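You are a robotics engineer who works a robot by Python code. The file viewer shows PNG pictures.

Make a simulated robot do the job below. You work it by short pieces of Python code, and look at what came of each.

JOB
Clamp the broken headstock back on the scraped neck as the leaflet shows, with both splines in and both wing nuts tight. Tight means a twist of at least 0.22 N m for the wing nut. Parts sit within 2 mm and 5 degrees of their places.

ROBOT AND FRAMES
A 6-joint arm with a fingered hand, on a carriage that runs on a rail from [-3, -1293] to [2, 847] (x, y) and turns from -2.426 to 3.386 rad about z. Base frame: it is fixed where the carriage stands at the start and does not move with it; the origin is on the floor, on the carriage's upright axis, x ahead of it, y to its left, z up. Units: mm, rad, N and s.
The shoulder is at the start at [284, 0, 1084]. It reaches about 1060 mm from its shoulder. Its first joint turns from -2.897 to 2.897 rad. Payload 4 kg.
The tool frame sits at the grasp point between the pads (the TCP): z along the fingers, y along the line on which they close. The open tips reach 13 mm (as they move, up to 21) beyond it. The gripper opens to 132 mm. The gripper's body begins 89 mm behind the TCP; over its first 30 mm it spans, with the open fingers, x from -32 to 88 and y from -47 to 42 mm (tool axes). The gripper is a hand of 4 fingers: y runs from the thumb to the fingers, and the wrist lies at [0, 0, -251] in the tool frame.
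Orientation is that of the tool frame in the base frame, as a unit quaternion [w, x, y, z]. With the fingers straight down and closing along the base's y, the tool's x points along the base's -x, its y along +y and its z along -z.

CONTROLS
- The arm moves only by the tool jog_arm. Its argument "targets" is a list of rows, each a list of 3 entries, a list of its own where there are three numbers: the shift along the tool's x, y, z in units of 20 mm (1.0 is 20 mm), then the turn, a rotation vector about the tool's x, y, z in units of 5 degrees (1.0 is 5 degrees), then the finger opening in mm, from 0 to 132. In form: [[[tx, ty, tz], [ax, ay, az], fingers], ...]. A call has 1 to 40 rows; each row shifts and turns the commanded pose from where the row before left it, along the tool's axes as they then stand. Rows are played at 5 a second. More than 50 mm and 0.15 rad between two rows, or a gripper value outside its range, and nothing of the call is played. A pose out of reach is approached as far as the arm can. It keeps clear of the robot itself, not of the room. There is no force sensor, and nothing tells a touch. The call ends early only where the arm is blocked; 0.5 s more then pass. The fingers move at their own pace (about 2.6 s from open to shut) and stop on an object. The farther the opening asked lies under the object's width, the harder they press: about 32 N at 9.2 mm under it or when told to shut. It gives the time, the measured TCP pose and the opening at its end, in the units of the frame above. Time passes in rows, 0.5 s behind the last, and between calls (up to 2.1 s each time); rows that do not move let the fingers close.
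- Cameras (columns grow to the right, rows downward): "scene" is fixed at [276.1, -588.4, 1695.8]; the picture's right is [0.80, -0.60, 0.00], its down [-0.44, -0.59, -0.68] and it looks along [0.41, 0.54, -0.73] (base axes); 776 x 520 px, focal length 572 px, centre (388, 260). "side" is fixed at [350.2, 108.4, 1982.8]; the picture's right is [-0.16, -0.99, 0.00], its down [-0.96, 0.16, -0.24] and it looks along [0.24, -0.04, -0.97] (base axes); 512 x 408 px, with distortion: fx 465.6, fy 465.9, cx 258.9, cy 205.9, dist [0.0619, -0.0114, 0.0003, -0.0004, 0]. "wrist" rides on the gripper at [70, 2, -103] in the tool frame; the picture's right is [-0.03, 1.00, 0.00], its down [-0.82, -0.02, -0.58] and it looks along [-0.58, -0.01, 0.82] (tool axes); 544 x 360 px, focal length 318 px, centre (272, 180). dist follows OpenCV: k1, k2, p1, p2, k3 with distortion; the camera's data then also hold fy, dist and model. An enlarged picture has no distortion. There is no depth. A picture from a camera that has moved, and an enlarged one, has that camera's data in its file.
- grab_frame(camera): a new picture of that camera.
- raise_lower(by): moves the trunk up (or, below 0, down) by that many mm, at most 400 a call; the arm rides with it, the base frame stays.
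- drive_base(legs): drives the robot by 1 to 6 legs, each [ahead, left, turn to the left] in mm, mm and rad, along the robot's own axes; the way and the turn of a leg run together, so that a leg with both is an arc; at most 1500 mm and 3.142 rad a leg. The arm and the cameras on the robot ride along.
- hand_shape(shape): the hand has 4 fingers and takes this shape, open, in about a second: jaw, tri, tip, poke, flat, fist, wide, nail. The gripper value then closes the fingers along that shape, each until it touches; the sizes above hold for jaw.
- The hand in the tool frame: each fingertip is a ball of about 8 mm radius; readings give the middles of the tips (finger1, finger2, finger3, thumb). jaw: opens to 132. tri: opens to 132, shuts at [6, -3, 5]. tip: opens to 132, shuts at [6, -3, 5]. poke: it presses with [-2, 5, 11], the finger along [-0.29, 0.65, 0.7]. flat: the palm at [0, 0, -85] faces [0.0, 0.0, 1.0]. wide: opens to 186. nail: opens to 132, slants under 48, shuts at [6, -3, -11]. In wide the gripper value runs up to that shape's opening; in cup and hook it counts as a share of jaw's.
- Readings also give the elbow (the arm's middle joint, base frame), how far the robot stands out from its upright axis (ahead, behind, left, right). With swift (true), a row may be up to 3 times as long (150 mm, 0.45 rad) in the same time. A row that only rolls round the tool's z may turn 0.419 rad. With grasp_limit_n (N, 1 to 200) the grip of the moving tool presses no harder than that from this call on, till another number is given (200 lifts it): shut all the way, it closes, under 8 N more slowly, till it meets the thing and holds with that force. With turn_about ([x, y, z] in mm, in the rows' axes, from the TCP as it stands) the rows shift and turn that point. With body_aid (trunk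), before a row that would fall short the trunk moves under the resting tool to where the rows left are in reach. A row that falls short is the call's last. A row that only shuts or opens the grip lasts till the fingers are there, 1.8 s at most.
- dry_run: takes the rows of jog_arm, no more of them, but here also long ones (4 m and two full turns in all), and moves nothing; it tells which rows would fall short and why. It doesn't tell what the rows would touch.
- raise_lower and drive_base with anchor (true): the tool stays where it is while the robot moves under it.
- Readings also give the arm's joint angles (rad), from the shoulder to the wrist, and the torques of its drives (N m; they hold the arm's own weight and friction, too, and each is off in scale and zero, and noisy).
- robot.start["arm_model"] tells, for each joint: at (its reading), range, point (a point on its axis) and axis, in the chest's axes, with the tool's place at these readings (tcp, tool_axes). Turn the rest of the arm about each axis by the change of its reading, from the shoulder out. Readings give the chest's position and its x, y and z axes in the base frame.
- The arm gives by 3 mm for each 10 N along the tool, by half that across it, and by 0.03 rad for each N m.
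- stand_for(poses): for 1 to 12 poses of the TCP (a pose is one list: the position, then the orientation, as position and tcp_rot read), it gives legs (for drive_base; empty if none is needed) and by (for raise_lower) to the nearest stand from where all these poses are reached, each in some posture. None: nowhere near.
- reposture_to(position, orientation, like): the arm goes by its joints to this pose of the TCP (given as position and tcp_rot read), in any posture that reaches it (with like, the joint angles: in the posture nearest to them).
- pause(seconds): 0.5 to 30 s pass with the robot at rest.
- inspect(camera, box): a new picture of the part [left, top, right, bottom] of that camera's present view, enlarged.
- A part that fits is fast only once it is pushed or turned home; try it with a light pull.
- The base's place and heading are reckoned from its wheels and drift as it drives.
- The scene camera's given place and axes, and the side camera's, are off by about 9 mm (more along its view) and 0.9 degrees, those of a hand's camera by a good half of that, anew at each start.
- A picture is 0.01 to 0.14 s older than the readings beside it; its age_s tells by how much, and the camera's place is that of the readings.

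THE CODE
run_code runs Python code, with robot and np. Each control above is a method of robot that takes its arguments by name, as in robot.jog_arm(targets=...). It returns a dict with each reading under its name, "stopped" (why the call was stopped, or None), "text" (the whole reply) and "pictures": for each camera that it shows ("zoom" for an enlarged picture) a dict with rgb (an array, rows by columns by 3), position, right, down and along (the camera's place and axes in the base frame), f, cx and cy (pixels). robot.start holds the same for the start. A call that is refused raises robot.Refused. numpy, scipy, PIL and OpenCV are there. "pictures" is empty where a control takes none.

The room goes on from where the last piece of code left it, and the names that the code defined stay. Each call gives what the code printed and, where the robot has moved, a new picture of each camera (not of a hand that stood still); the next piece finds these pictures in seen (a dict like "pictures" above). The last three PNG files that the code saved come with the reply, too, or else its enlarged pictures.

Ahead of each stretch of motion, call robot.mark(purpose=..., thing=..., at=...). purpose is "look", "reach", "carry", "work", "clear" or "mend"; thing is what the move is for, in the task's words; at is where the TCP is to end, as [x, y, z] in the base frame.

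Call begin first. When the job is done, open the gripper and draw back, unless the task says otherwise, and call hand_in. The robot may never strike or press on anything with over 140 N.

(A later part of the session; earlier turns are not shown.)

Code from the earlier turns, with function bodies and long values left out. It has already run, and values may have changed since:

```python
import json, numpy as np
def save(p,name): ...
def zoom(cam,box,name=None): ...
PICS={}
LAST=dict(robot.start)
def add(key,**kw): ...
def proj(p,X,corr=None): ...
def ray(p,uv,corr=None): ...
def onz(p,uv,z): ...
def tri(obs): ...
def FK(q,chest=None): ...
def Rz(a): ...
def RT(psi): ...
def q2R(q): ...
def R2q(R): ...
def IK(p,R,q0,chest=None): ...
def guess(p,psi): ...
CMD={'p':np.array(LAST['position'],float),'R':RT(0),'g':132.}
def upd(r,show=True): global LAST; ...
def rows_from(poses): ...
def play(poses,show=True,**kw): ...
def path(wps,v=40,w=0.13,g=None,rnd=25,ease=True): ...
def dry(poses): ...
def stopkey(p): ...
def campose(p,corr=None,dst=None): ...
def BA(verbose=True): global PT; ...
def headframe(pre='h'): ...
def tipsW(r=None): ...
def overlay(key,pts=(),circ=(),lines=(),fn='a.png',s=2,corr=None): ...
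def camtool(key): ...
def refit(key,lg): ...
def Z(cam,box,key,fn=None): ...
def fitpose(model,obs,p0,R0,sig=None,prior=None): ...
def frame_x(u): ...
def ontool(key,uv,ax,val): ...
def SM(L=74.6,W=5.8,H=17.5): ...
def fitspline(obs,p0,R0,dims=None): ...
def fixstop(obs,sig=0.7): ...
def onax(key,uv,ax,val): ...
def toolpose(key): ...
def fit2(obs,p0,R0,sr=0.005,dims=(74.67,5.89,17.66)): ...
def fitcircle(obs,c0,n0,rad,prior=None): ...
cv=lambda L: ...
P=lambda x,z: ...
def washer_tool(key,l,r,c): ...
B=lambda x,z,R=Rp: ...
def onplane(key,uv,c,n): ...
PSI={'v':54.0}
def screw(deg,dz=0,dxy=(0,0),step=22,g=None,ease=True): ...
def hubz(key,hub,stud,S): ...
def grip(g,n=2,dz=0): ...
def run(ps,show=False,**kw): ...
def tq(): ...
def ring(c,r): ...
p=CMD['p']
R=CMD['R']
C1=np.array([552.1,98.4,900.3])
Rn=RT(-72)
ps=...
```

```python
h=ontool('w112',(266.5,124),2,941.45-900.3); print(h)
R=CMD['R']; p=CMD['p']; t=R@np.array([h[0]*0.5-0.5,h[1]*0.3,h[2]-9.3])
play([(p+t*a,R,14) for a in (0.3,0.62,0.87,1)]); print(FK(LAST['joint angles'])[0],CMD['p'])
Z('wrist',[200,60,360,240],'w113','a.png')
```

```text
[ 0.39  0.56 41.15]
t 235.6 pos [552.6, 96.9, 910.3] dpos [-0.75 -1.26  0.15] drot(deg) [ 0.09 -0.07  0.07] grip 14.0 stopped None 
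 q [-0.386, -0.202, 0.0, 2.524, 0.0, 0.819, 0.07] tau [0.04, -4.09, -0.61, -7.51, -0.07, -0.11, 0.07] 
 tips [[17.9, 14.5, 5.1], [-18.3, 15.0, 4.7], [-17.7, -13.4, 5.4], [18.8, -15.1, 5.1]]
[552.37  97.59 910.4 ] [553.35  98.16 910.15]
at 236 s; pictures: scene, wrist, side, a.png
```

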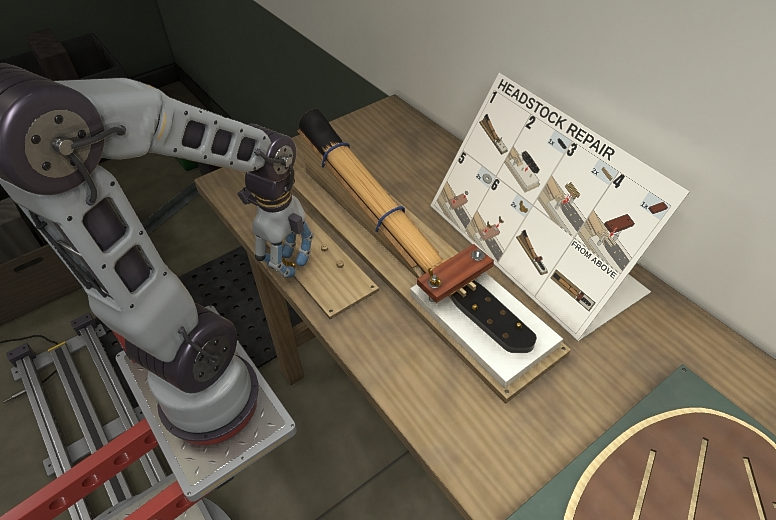

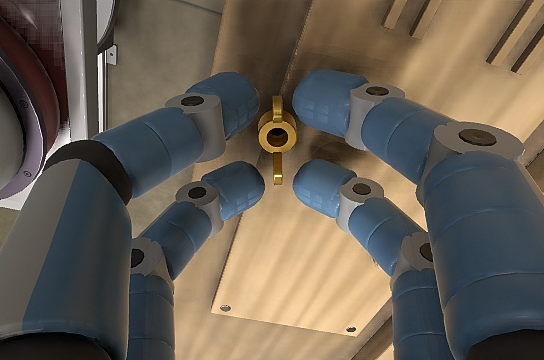

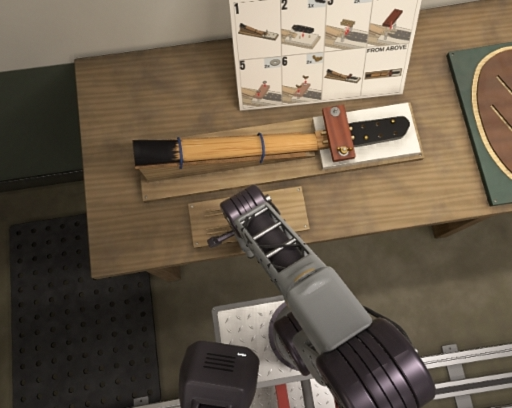

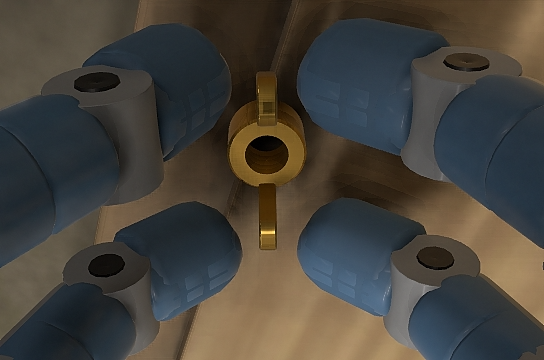

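```python
h=ontool('w113',(267,156.5),2,910.4-900.3); print(h)
R=CMD['R']; p=CMD['p']+R@np.array([(h[0]-0.2)*0.7,0,0.3])
play([(p,R,14),(p,R,0),(p,R,0)],grasp_limit_n=12)
Z('wrist',[200,60,360,240],'w114','a.png')
```

```text
[ 0.79 -0.09 10.1 ]
t 237.1 pos [552.5, 96.9, 910.5] dpos [-0.73 -1.65  0.65] drot(deg) [ 0.09 -0.07  0.07] grip 0.6 stopped None 
 q [-0.386, -0.202, 0.0, 2.524, 0.0, 0.819, 0.07] tau [0.22, -3.53, -0.44, -7.32, -0.02, -0.03, 0.08] 
 tips [[17.9, 7.8, 5.4], [-17.8, 5.3, 3.9], [-18.6, -7.1, 4.0], [18.8, -6.1, 4.5]]
at 237 s; pictures: scene, wrist, side, a.png
```

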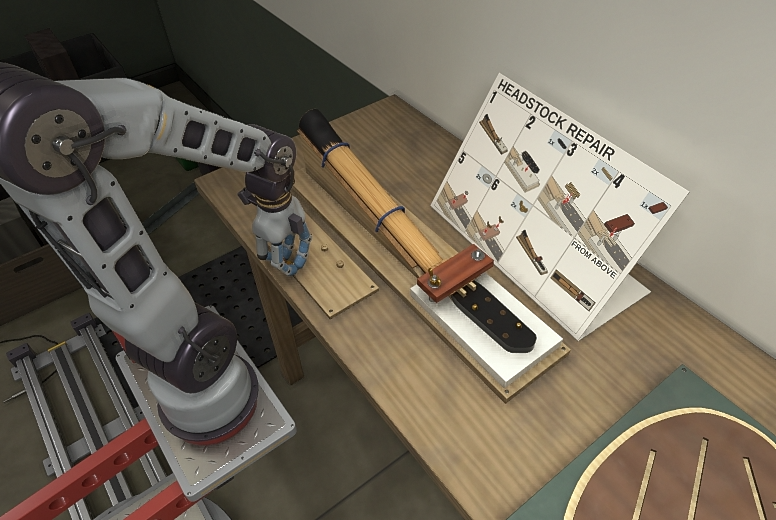

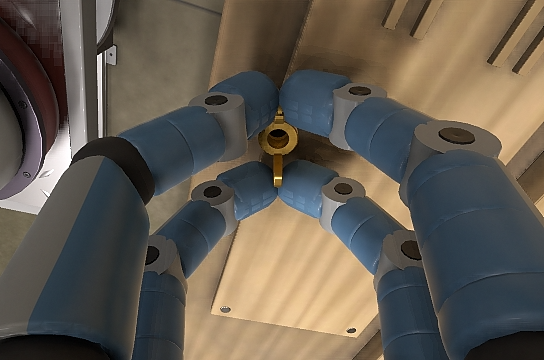

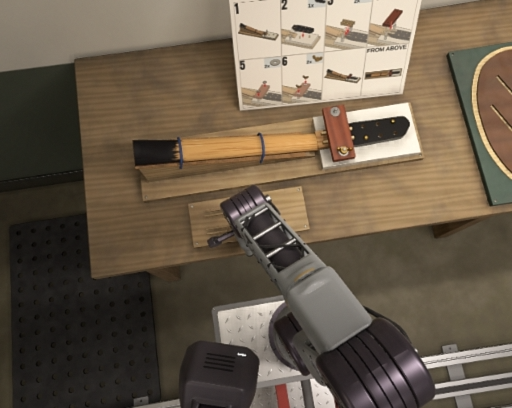

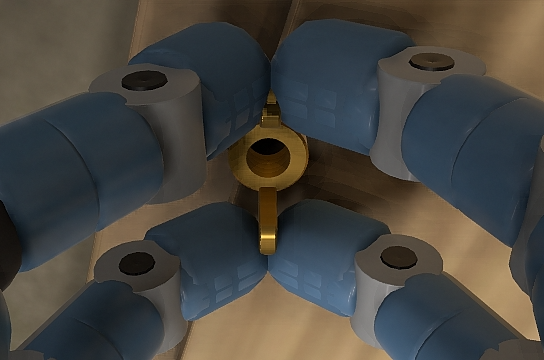

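```python
Z('scene',[510,220,630,335],'lf1');Z('side',[320,40,410,105],'lf2')
a=tri([('lf1',(616,240)),('lf2',(502,43))]); b=tri([('lf1',(415,515)),('lf2',(451,316))]); c=tri([('lf1',(231,347)),('lf2',(231,338))]); d_=tri([('lf1',(408,79)),('lf2',(263,66))]); print(a,b,c,d_)
n=np.cross(a-b,c-b); n/=np.linalg.norm(n)
for z in (1000,1030,1075,1130): print(z,'leaflet x at y=-149:',b[0]-(n[1]*(-149-b[1])+n[2]*(z-b[2]))/n[0])
```

```text
[ 928.33 -343.27 1007.2 ] [ 863.97 -340.58  891.79] [ 869.8  -240.97  891.16] [ 934.25 -243.74 1006.07]
1000 leaflet x at y=-149: 936.3509984830052
1030 leaflet x at y=-149: 953.122865151832
1075 leaflet x at y=-149: 978.2806651550724
1130 leaflet x at y=-149: 1009.0290873812548
at 237 s; pictures: 450_zoom.png, 451_zoom.png
```

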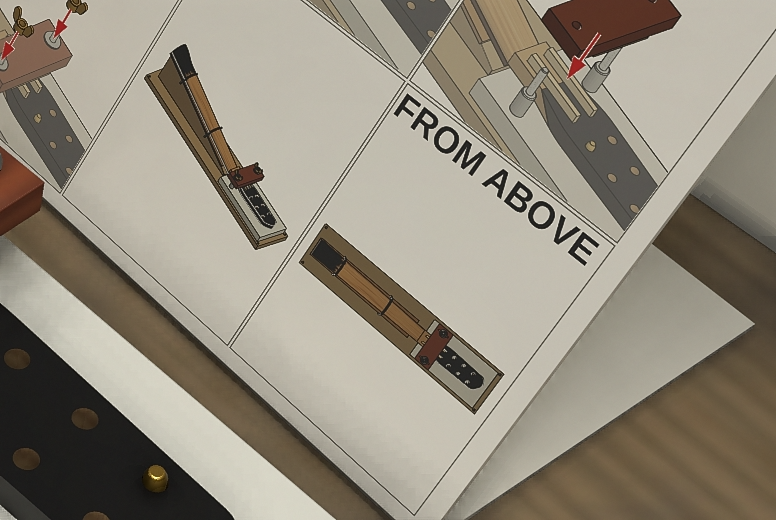

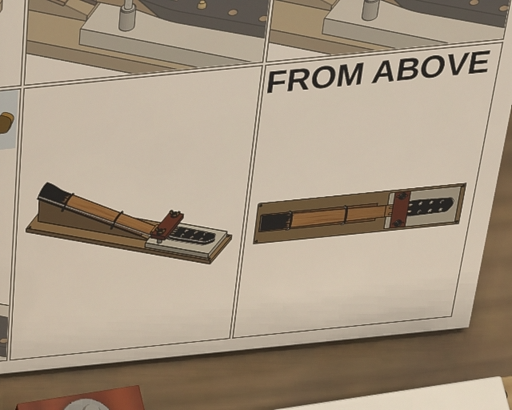

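```python
robot.mark(purpose='carry',thing='wing nut',at=[804,-149,992])
h=ontool('w114',(268,159),2,9.9); R0n=RT(62); t=PT['stF']-R0n@np.array([h[0],h[1],19.9])+[0.8,0,4]; print(h,t)
p=CMD['p']; R=CMD['R']
ps=[(p+[0,0,4],R,0),(p+[0,0,14],R,0)]; sv=dict(CMD); CMD.update(p=ps[-1][0])
ps+=path([([560,92,955],RT(-64)),([600,52,1005],RT(-35)),([700,-50,1032],RT(15)),([t[0]-6,t[1]+6,1027],RT(57)),([t[0],t[1],1017],R0n),(t,R0n)],v=28,w=0.14,rnd=8,g=0); CMD.update(sv)
print(len(ps)); dry(ps); play(ps); PSI['v']=62.; print(FK(LAST['joint angles'])[0],CMD['p'])
Z('wrist',[230,85,330,185],'w115','a.png');Z('scene',[450,230,510,280],'hand50','b.png');Z('wrist',[0,0,544,360],'w116')
```

```text
[0.33 0.1  9.9 ] [ 804.97 -148.62 1005.35]
21
every row is in reach
fingertips at the last pose, as now bent (base frame): [[789.0, -162.0, 1000.0], [808.0, -131.0, 1001.0], [819.0, -137.0, 1001.0], [801.0, -169.0, 1000.0]]
t 241.7 pos [805.6, -149.8, 1004.9] dpos [ 0.63 -1.18 -0.45] drot(deg) [-0.1  -0.06  0.1 ] grip 0.0 stopped None 
 q [0.297, 0.265, 0.0, 1.696, 0.0, 1.178, -2.951] tau [-0.28, -17.02, -0.23, -8.91, -0.21, -0.08, 0.11] 
 tips [[17.9, 7.8, 5.4], [-18.1, 7.2, 4.0], [-18.0, -7.5, 4.4], [18.8, -6.1, 4.5]]
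[ 805.65 -149.15 1007.09] [ 804.97 -148.62 1005.35]
at 242 s; pictures: scene, wrist, side, a.png, b.png
```

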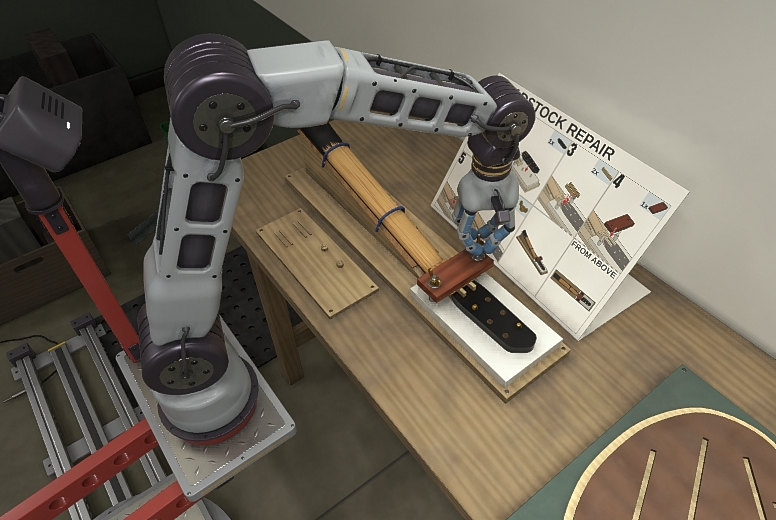

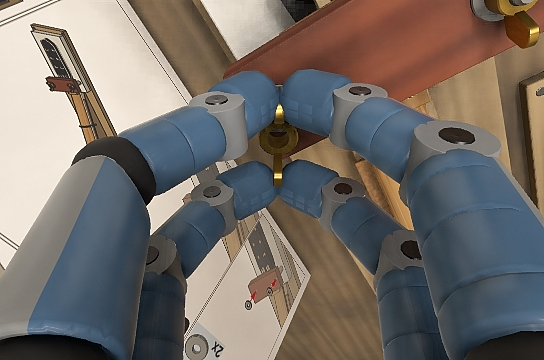

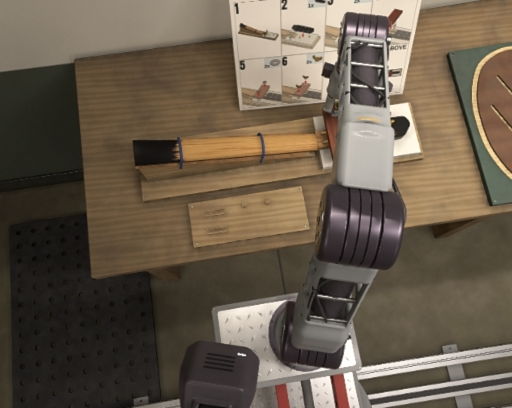

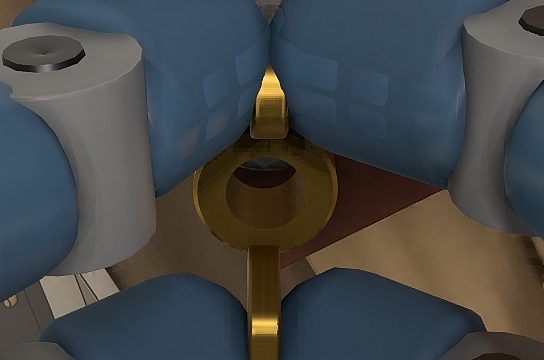

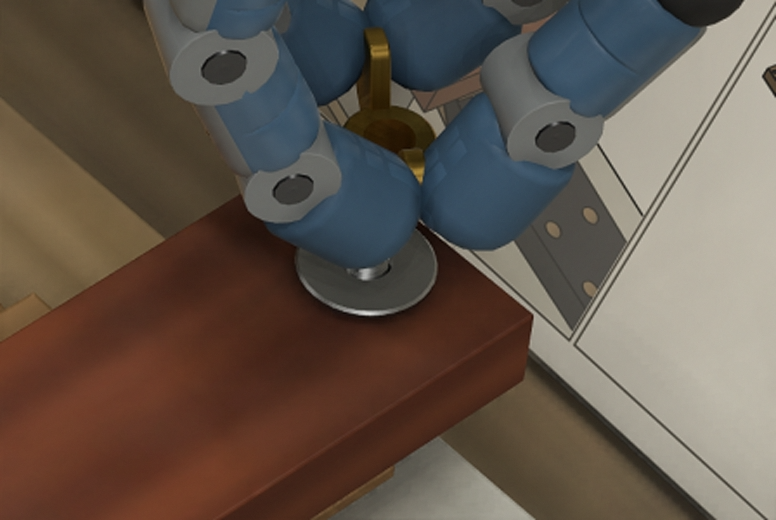

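```python
pp=PICS['w115']; Rt=pp['R']; ht=ontool('w115',(265.5,192),2,9.9); Nn=pp['P']+Rt@ht; S=onz('w115',(265,168.5),981.45)+3*Rt[:,0]; print(ht,'nut',Nn,'stud',S,'diff',S-Nn,'in tool',Rt.T@(S-Nn),PT['stF'])
print('scene: hub',onz('hand50',(389,141),Nn[2]),onz('hand50',(389,141),Nn[2]-1), proj('hand50',PT['stF']+[0,0,Nn[2]-981.45]))
```

```text
[0.85 0.19 9.9 ] nut [ 805.11 -149.83  997.19] stud [ 806.03 -147.9   981.45] diff [  0.92   1.93 -15.74] in tool [-2.13  0.13 15.74] [ 803.92 -148.87  981.45]
scene: hub [ 804.91 -149.36  997.19] [ 805.66 -148.72  996.19] [382.56 141.93]
at 242 s; pictures: none, as the robot has not moved
```

```python
p=CMD['p']+[-0.4,0.5,0]; R=CMD['R']
play([(p+[0,0,-z],R,0) for z in (2,4,5.5,7,8.5,10)]); print(FK(LAST['joint angles'])[0],CMD['p'])
Z('wrist',[230,85,330,185],'w117','a.png')
```

```text
t 243.3 pos [804.5, -149.4, 996.1] dpos [-0.07 -1.28  0.75] drot(deg) [-0.04 -0.16  0.01] grip 0.0 stopped None 
 q [0.297, 0.269, 0.0, 1.723, 0.0, 1.147, -2.95] tau [0.92, -16.58, -0.21, -8.23, -0.45, 0.21, 0.08] 
 tips [[17.9, 7.8, 5.4], [-17.7, 6.5, 4.7], [-18.0, -7.5, 4.4], [19.3, -7.3, 4.7]]
[ 803.87 -148.51  995.29] [ 804.57 -148.12  995.35]
at 243 s; pictures: scene, wrist, side, a.png
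```

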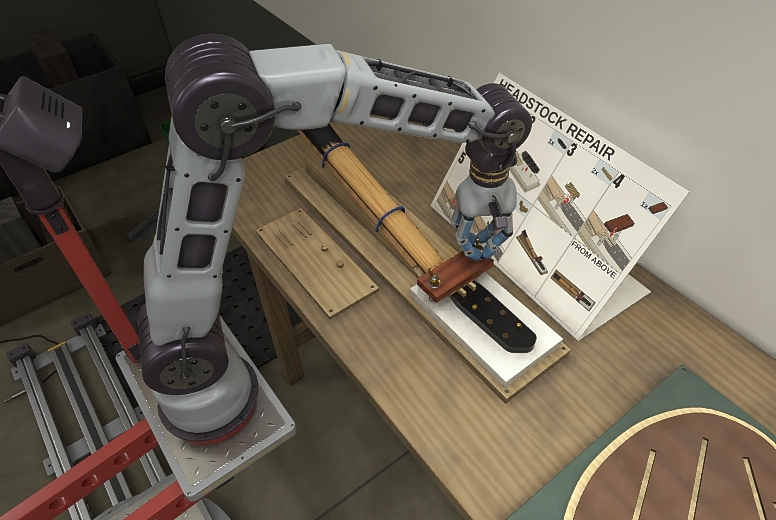

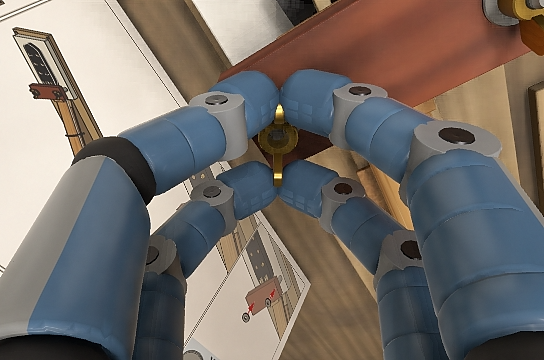

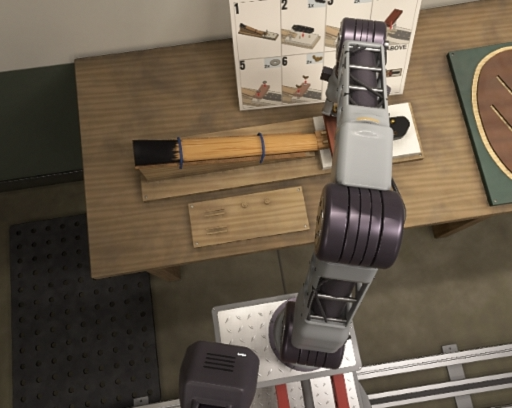

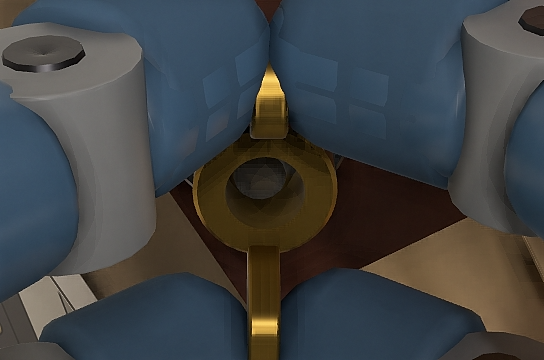

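```python
print(CMD, PSI)
print({k:v for k,v in LAST.items() if k not in('pictures','text')})
Z('wrist',[220,85,340,195],'b0','b0.png') if False else None
r=robot.inspect(camera='wrist',box=[220,85,340,195])
r=robot.inspect(camera='scene',box=[450,230,510,280])
```

```text
{'p': array([ 804.57, -148.12,  995.35]), 'R': array([[-0.47, -0.88,  0.  ],
       [-0.88,  0.47,  0.  ],
       [-0.  ,  0.  , -1.  ]]), 'g': 0} {'v': 62.0}
{'stopped': None, 't': 243.3, 'position': [804.5, -149.4, 996.1], 'tcp_rot': [0.001, -0.515, 0.857, -0.001], 'grip_width': 0.0, 'shape': 'jaw', 'fingertips': [[17.9, 7.8, 5.4], [-17.7, 6.5, 4.7], [-18.0, -7.5, 4.4], [19.3, -7.3, 4.7]], 'joint angles': [0.297, 0.269, 0.0, 1.723, 0.0, 1.147, -2.95], 'joint torques': [0.92, -16.58, -0.21, -8.23, -0.45, 0.21, 0.08], 'elbow': [459.8, -43.8, 1364.1], "joints allow a turn about the tool's z of": [5.934, 0.0], 'trunk travel left (down, up)': [-280.0, 348.0], 'robot x, y, heading': [-3.2, 0.4, -0.003], 'stands out': [862.0, 300.0, 1078.0, 1523.0], 'chest position': [314.8, 1.1, 965.7], 'chest axes': [[1.0, 0.0001, 0.0], [-0.0001, 1.0, 0.0], [0.0, 0.0, 1.0]]}
at 243 s; pictures: 461_zoom.png, 462_zoom.png
```

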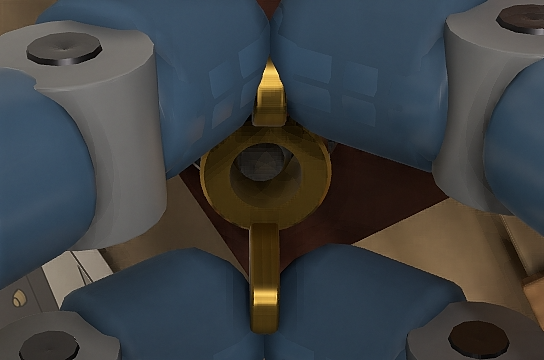

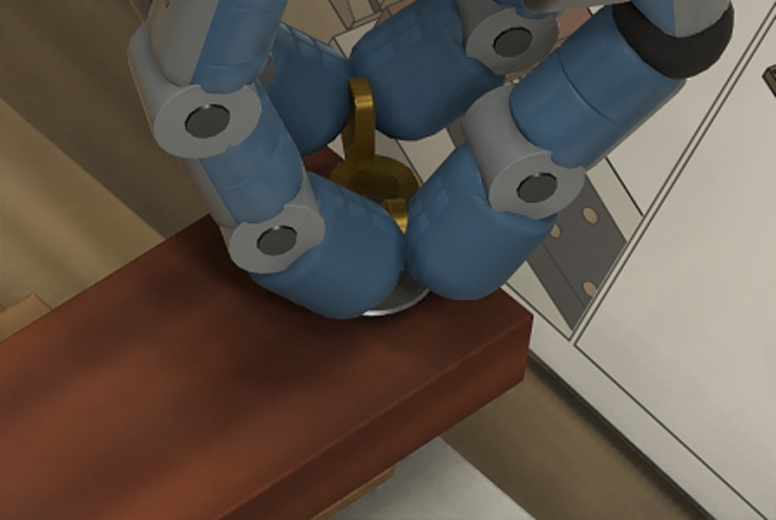

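```python
robot.mark(purpose='carry',thing='wing nut',at=[804.6,-148.1,991.3])
p=CMD['p'].copy()
r=run([(p+[0,0,-1.5],CMD['R'],0),(p+[0,0,-3],CMD['R'],0),(p+[0,0,-4.0],CMD['R'],0)])
tq(); print(LAST['position'],FK(LAST['joint angles']))
z=Z('wrist',[220,85,340,195],'b1')
z=Z('scene',[450,230,510,280],'b1s')
```

```text
psi 62.0 tau7 0.08 lag 0.01 tips y [7.8, 5.7, -7.5, -5.6] tau [1.12, -16.36, -0.36, -8.45, -0.52, 0.24, 0.08] None
[804.2, -149.9, 990.6] (array([ 804.28, -148.04,  991.25]), array([[-0.47, -0.88,  0.  ],
       [-0.88,  0.47, -0.  ],
       [ 0.  , -0.  , -1.  ]]))
at 244 s; pictures: scene, wrist, side, 464_zoom.png, 465_zoom.png
```

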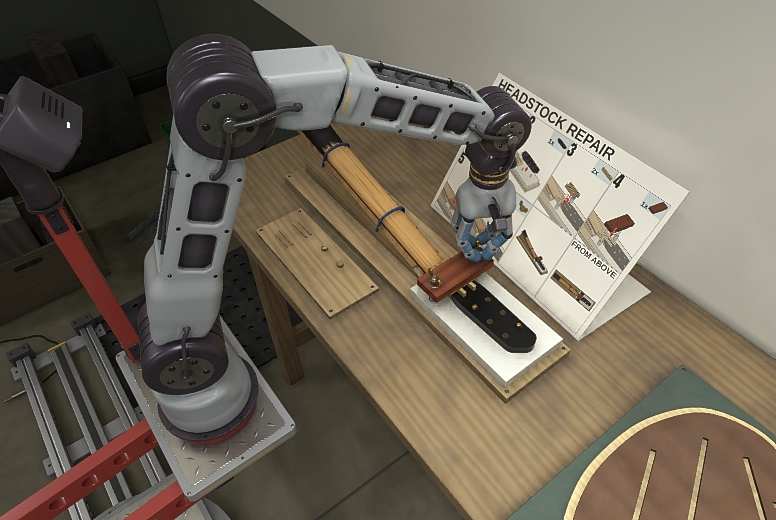

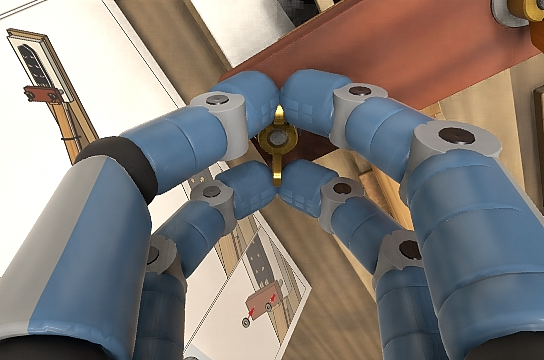

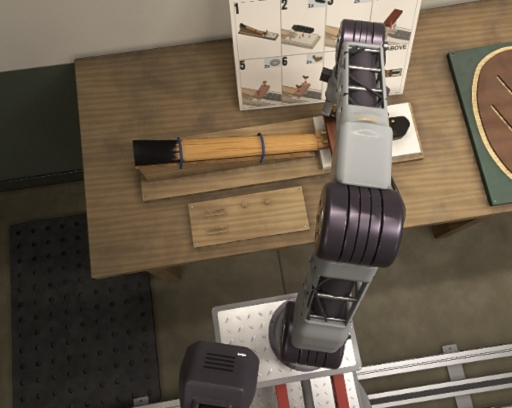

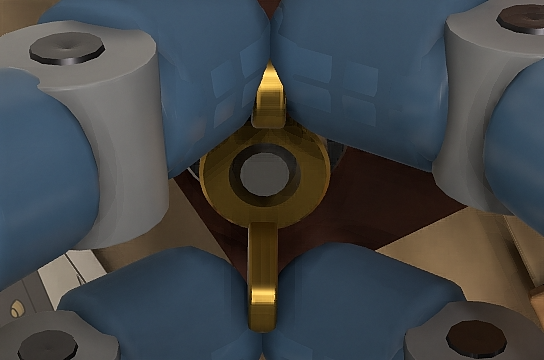

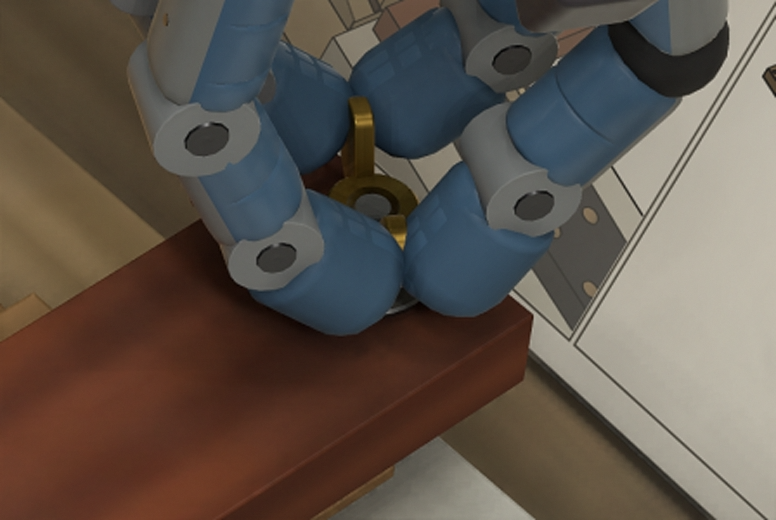

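```python
robot.mark(purpose='work',thing='wing nut',at=[804.6,-148.1,990.0])
r=run(screw(336,dz=-1.4)); tq(); print(LAST['position'],FK(LAST['joint angles'])[0],LAST['joint angles'])
z=Z('wrist',[220,85,340,195],'b2')
z=Z('scene',[450,230,510,280],'b2s')
```

```text
psi -274.0 tau7 0.14 lag -0.21 tips y [7.8, 6.9, -6.9, -6.2] tau [1.65, -16.38, 0.14, -8.32, -1.04, 0.06, 0.14] None
[804.3, -148.2, 988.7] [ 803.94 -147.96  989.15] [0.297, 0.274, 0.0, 1.733, 0.002, 1.133, 2.916]
at 248 s; pictures: scene, wrist, side, 468_zoom.png, 469_zoom.png
```

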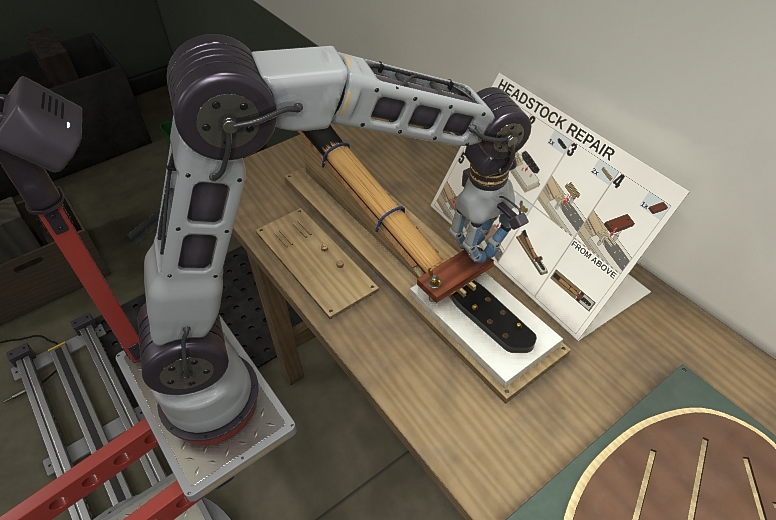

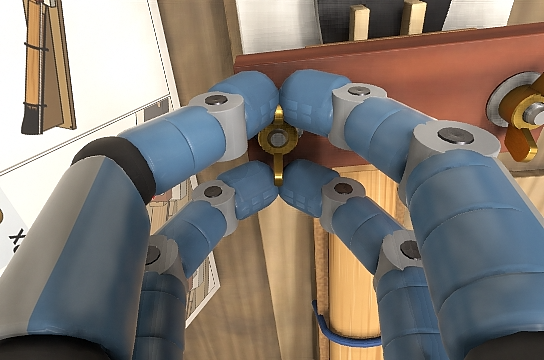

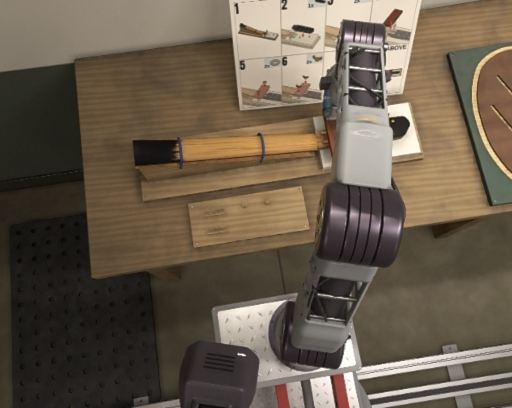

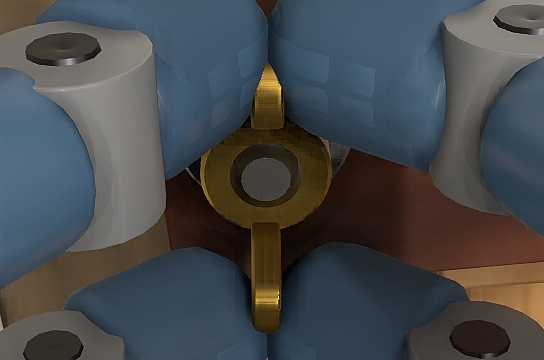

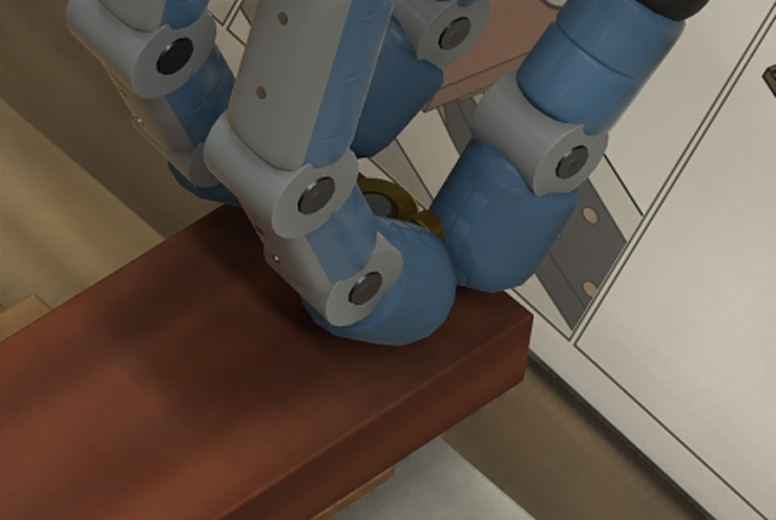

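```python
ps=grip(38); CMD['g']=38; ps+=screw(-336,step=24,g=38); run(ps)
z=Z('wrist',[220,85,340,195],'b3')
run(grip(0),grasp_limit_n=10); tq()
z=Z('wrist',[220,85,340,195],'b4')
```

```text
psi 62.0 tau7 0.09 lag 0.16 tips y [2.6, 13.0, -3.1, -13.9] tau [-0.13, -17.04, -0.39, -9.05, -0.09, 0.06, 0.09] None
at 255 s; pictures: scene, wrist, side, 472_zoom.png, 474_zoom.png
```

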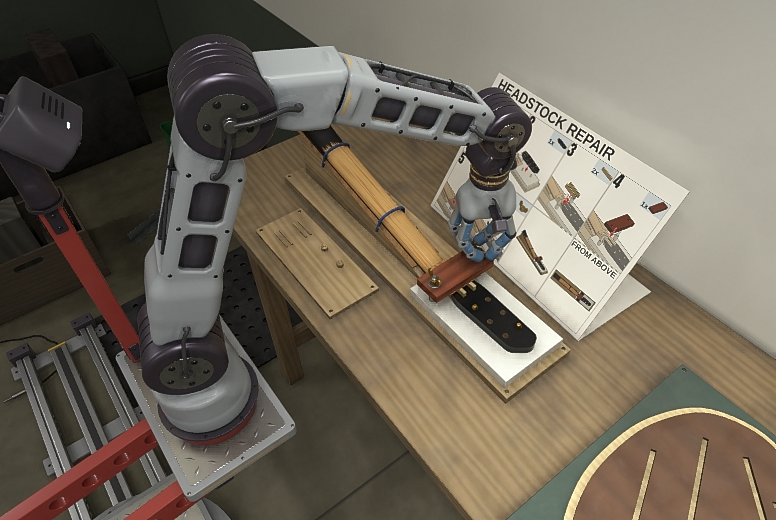

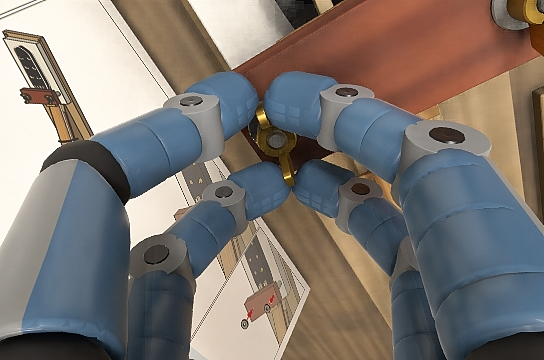

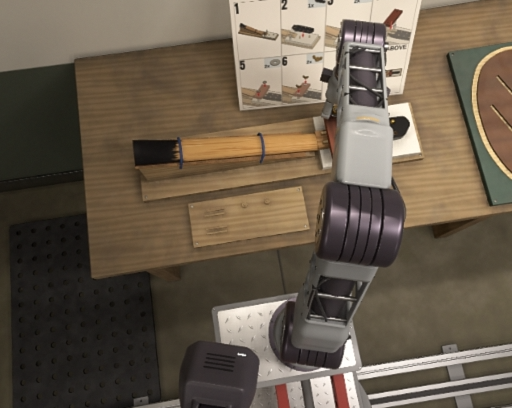

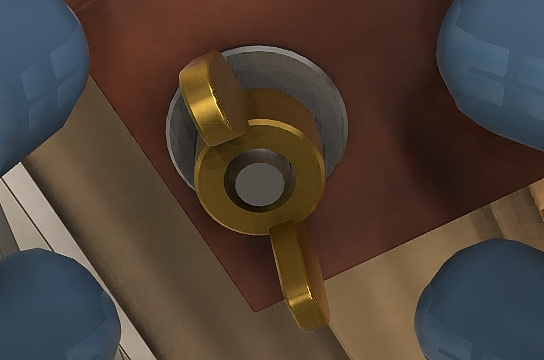

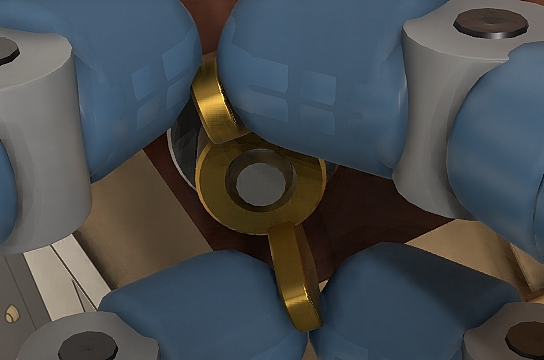

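```python
CMD['g']=0
run(screw(336,dz=-1.17)); tq()
z=Z('wrist',[220,85,340,195],'b5')
ps=grip(38); CMD['g']=38; ps+=screw(-228,step=24,g=38); run(ps); print(PSI,CMD['p'],FK(LAST['joint angles'])[0])
z=Z('wrist',[220,85,340,195],'b6')
z=Z('scene',[450,230,510,280],'b6s')
```

```text
psi -274.0 tau7 0.18 lag 0.03 tips y [1.1, 12.2, -2.2, -14.1] tau [-0.45, -19.34, -0.04, -9.76, -0.04, 0.49, 0.18] None
{'v': -46.0} [ 804.57 -148.12  988.78] [ 803.89 -147.89  988.39]
at 265 s; pictures: scene, wrist, side, 477_zoom.png, 479_zoom.png, 480_zoom.png
```

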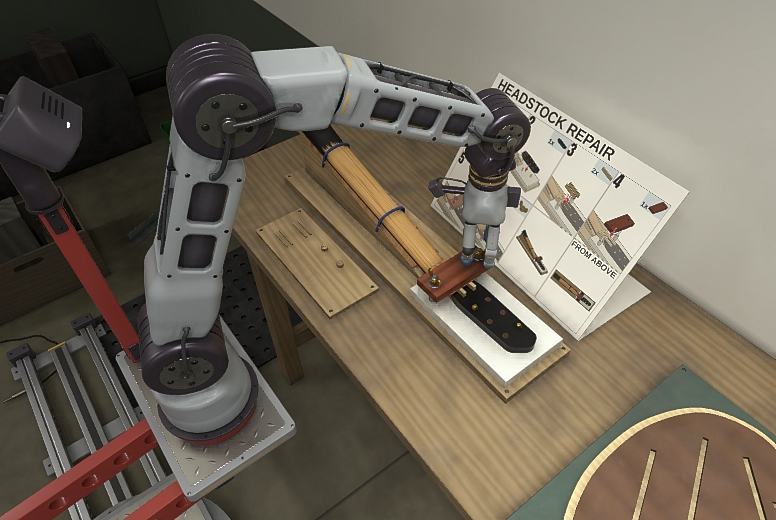

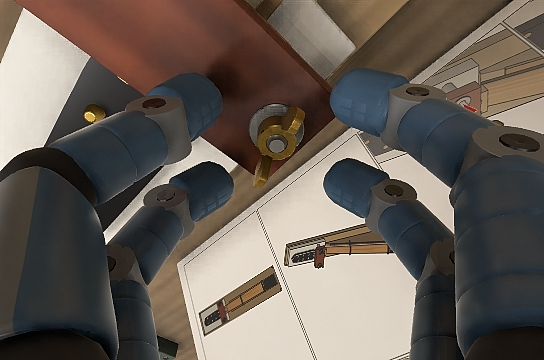

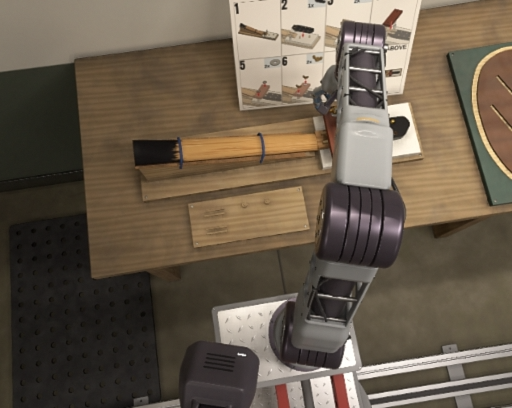

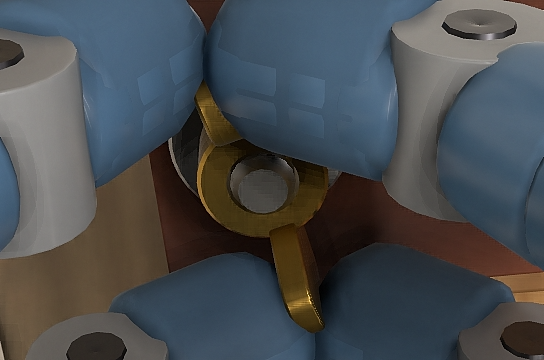

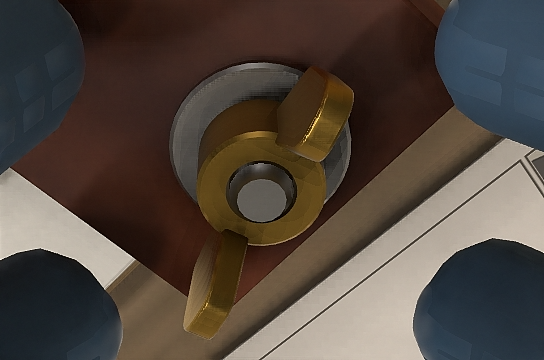

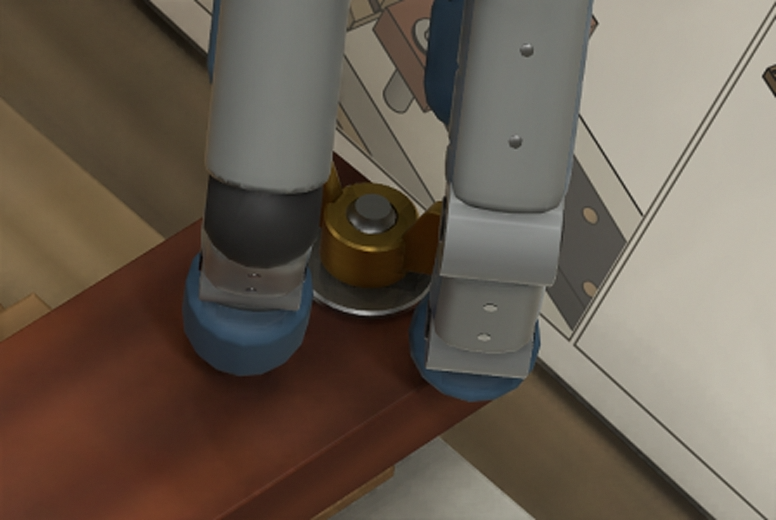

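```python
run(grip(0),grasp_limit_n=10); CMD['g']=0
run(screw(228,dz=-0.8)); tq()
z=Z('wrist',[220,85,340,195],'b7')
ps=grip(38); CMD['g']=38; ps+=screw(-336,step=24,g=38); run(ps); print(PSI,CMD['p'],FK(LAST['joint angles'])[0])
z=Z('wrist',[220,85,340,195],'b8')
z=Z('scene',[450,230,510,280],'b8s')
```

```text
psi -274.0 tau7 0.15 lag -0.13 tips y [13.0, 0.6, -14.5, 0.1] tau [-2.46, -18.55, -0.04, -9.11, 1.35, 0.09, 0.15] None
{'v': 62.0} [ 804.57 -148.12  987.98] [ 803.17 -147.95  987.41]
at 275 s; pictures: scene, wrist, side, 484_zoom.png, 486_zoom.png, 487_zoom.png
```

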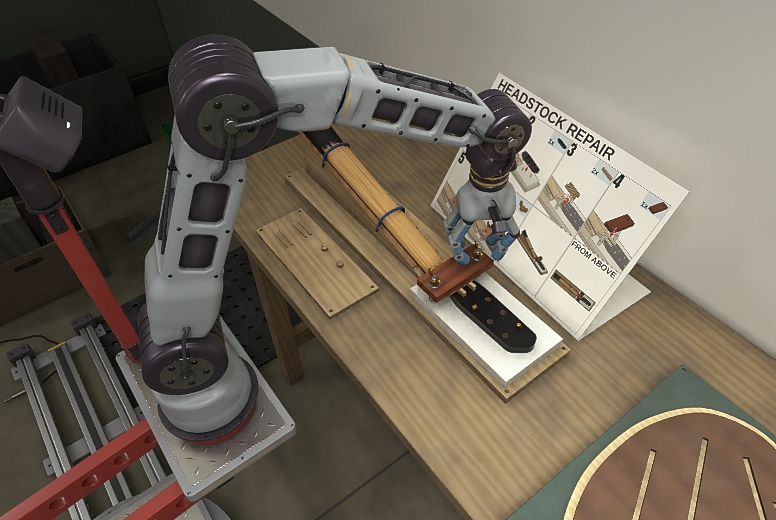

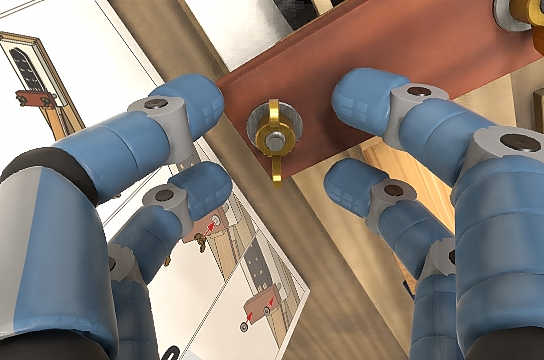

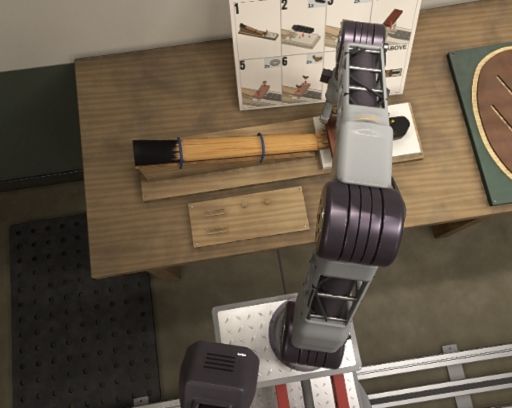

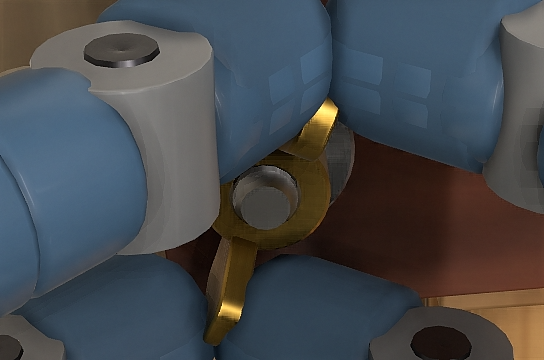

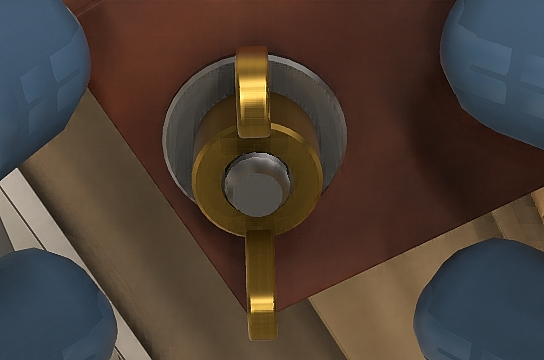

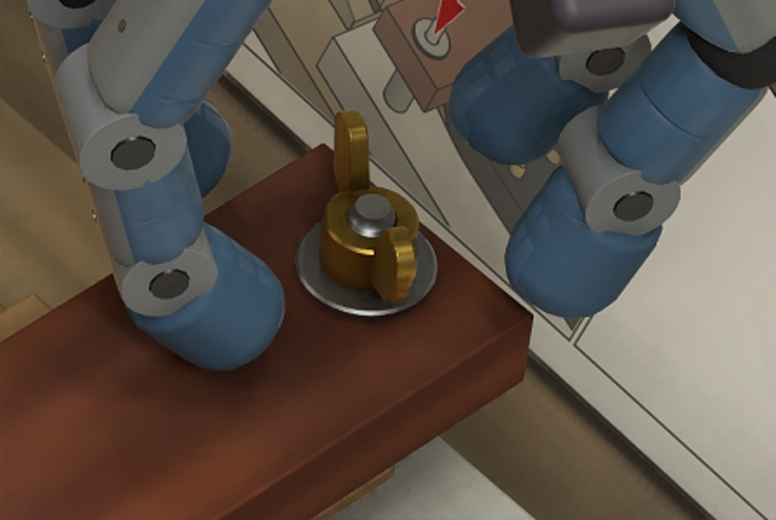

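```python
p=CMD['p']+[0.3,0,0]
run([(p,CMD['R'],0)]*2,grasp_limit_n=26); CMD['g']=0; tq()
z=Z('wrist',[220,85,340,195],'b9')
run(screw(160,dz=-0.55)); tq(); print(FK(LAST['joint angles'])[0])
z=Z('wrist',[220,85,340,195],'b10')
```

```text
psi 62.0 tau7 0.18 lag 0.01 tips y [5.3, 6.7, -6.1, -8.3] tau [0.06, -17.47, 0.08, -10.51, -0.39, 0.28, 0.18] None
psi -98.0 tau7 0.18 lag -0.19 tips y [6.7, 6.7, -6.1, -8.3] tau [-2.02, -18.6, -0.44, -9.04, 1.16, 0.33, 0.18] None
[ 804.22 -150.42  985.88]
at 280 s; pictures: scene, wrist, side, 490_zoom.png, 492_zoom.png
```

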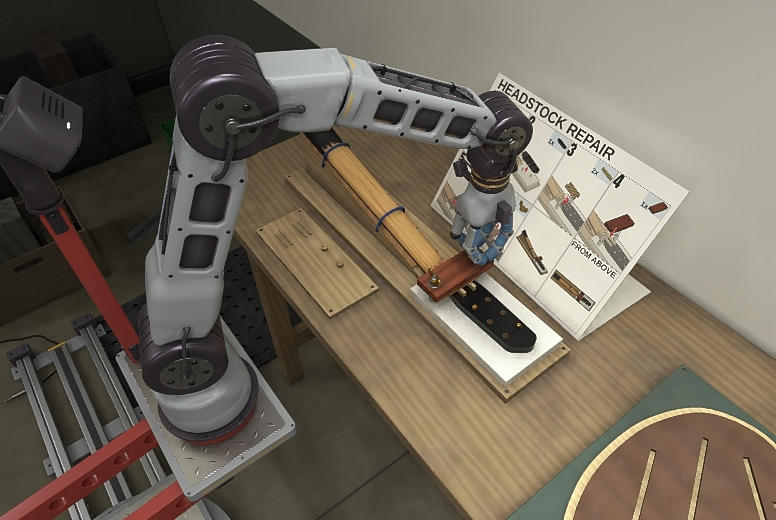

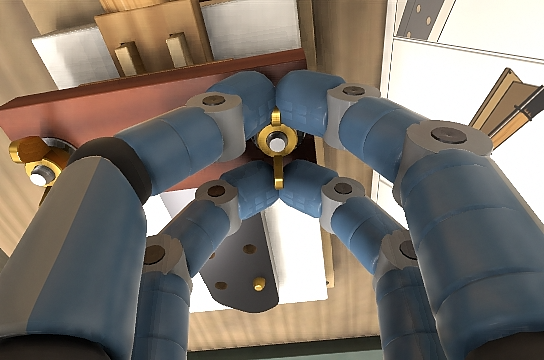

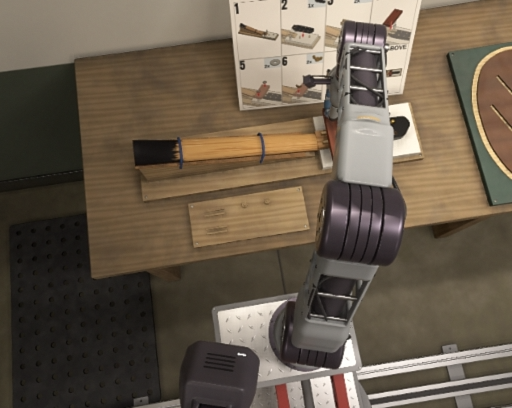

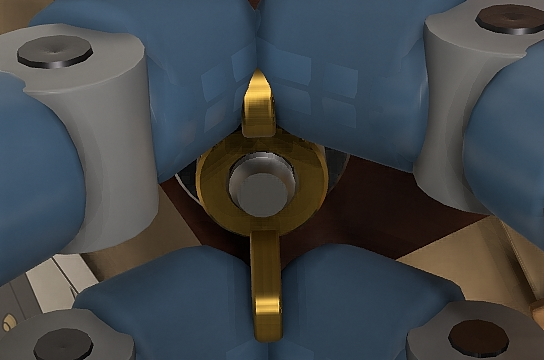

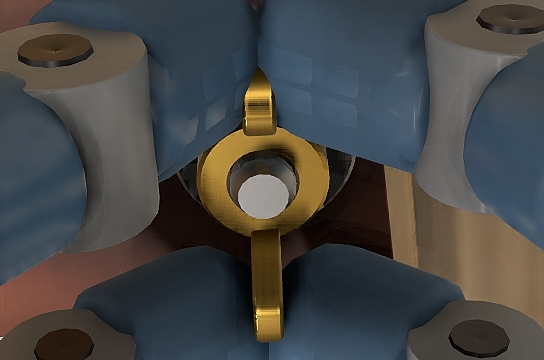

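```python
def tavg(n=5):
    return None
for k in range(4):
    run(screw(40,dz=-0.1,step=16)); t=tq(); print(FK(LAST['joint angles'])[0])
    if t>0.3: break
z=Z('wrist',[220,85,340,195],'b11')
z=Z('scene',[405,235,515,320],'b11s')
```

```text
psi -138.0 tau7 0.04 lag 0.09 tips y [6.7, 6.7, -6.1, -7.4] tau [-1.41, -18.63, -0.24, -10.35, 0.94, -0.34, 0.04] None
[ 803.53 -149.68  985.16]
psi -178.0 tau7 0.11 lag 0.18 tips y [6.7, 6.7, -6.1, -6.3] tau [-0.45, -18.91, -0.44, -12.28, 0.58, -1.02, 0.11] None
[ 803.2  -149.31  985.17]
psi -218.0 tau7 0.06 lag 0.19 tips y [6.7, 6.7, -6.1, -6.3] tau [-0.63, -17.52, -0.47, -11.54, 0.14, -0.98, 0.06] None
[ 802.7  -148.26  984.61]
psi -258.0 tau7 0.15 lag 0.5 tips y [6.4, 6.7, -6.1, -7.8] tau [0.42, -18.55, -0.4, -11.94, -0.66, -0.52, 0.15] None
[ 803.25 -147.26  985.17]
at 284 s; pictures: scene, wrist, side, 498_zoom.png, 499_zoom.png
```

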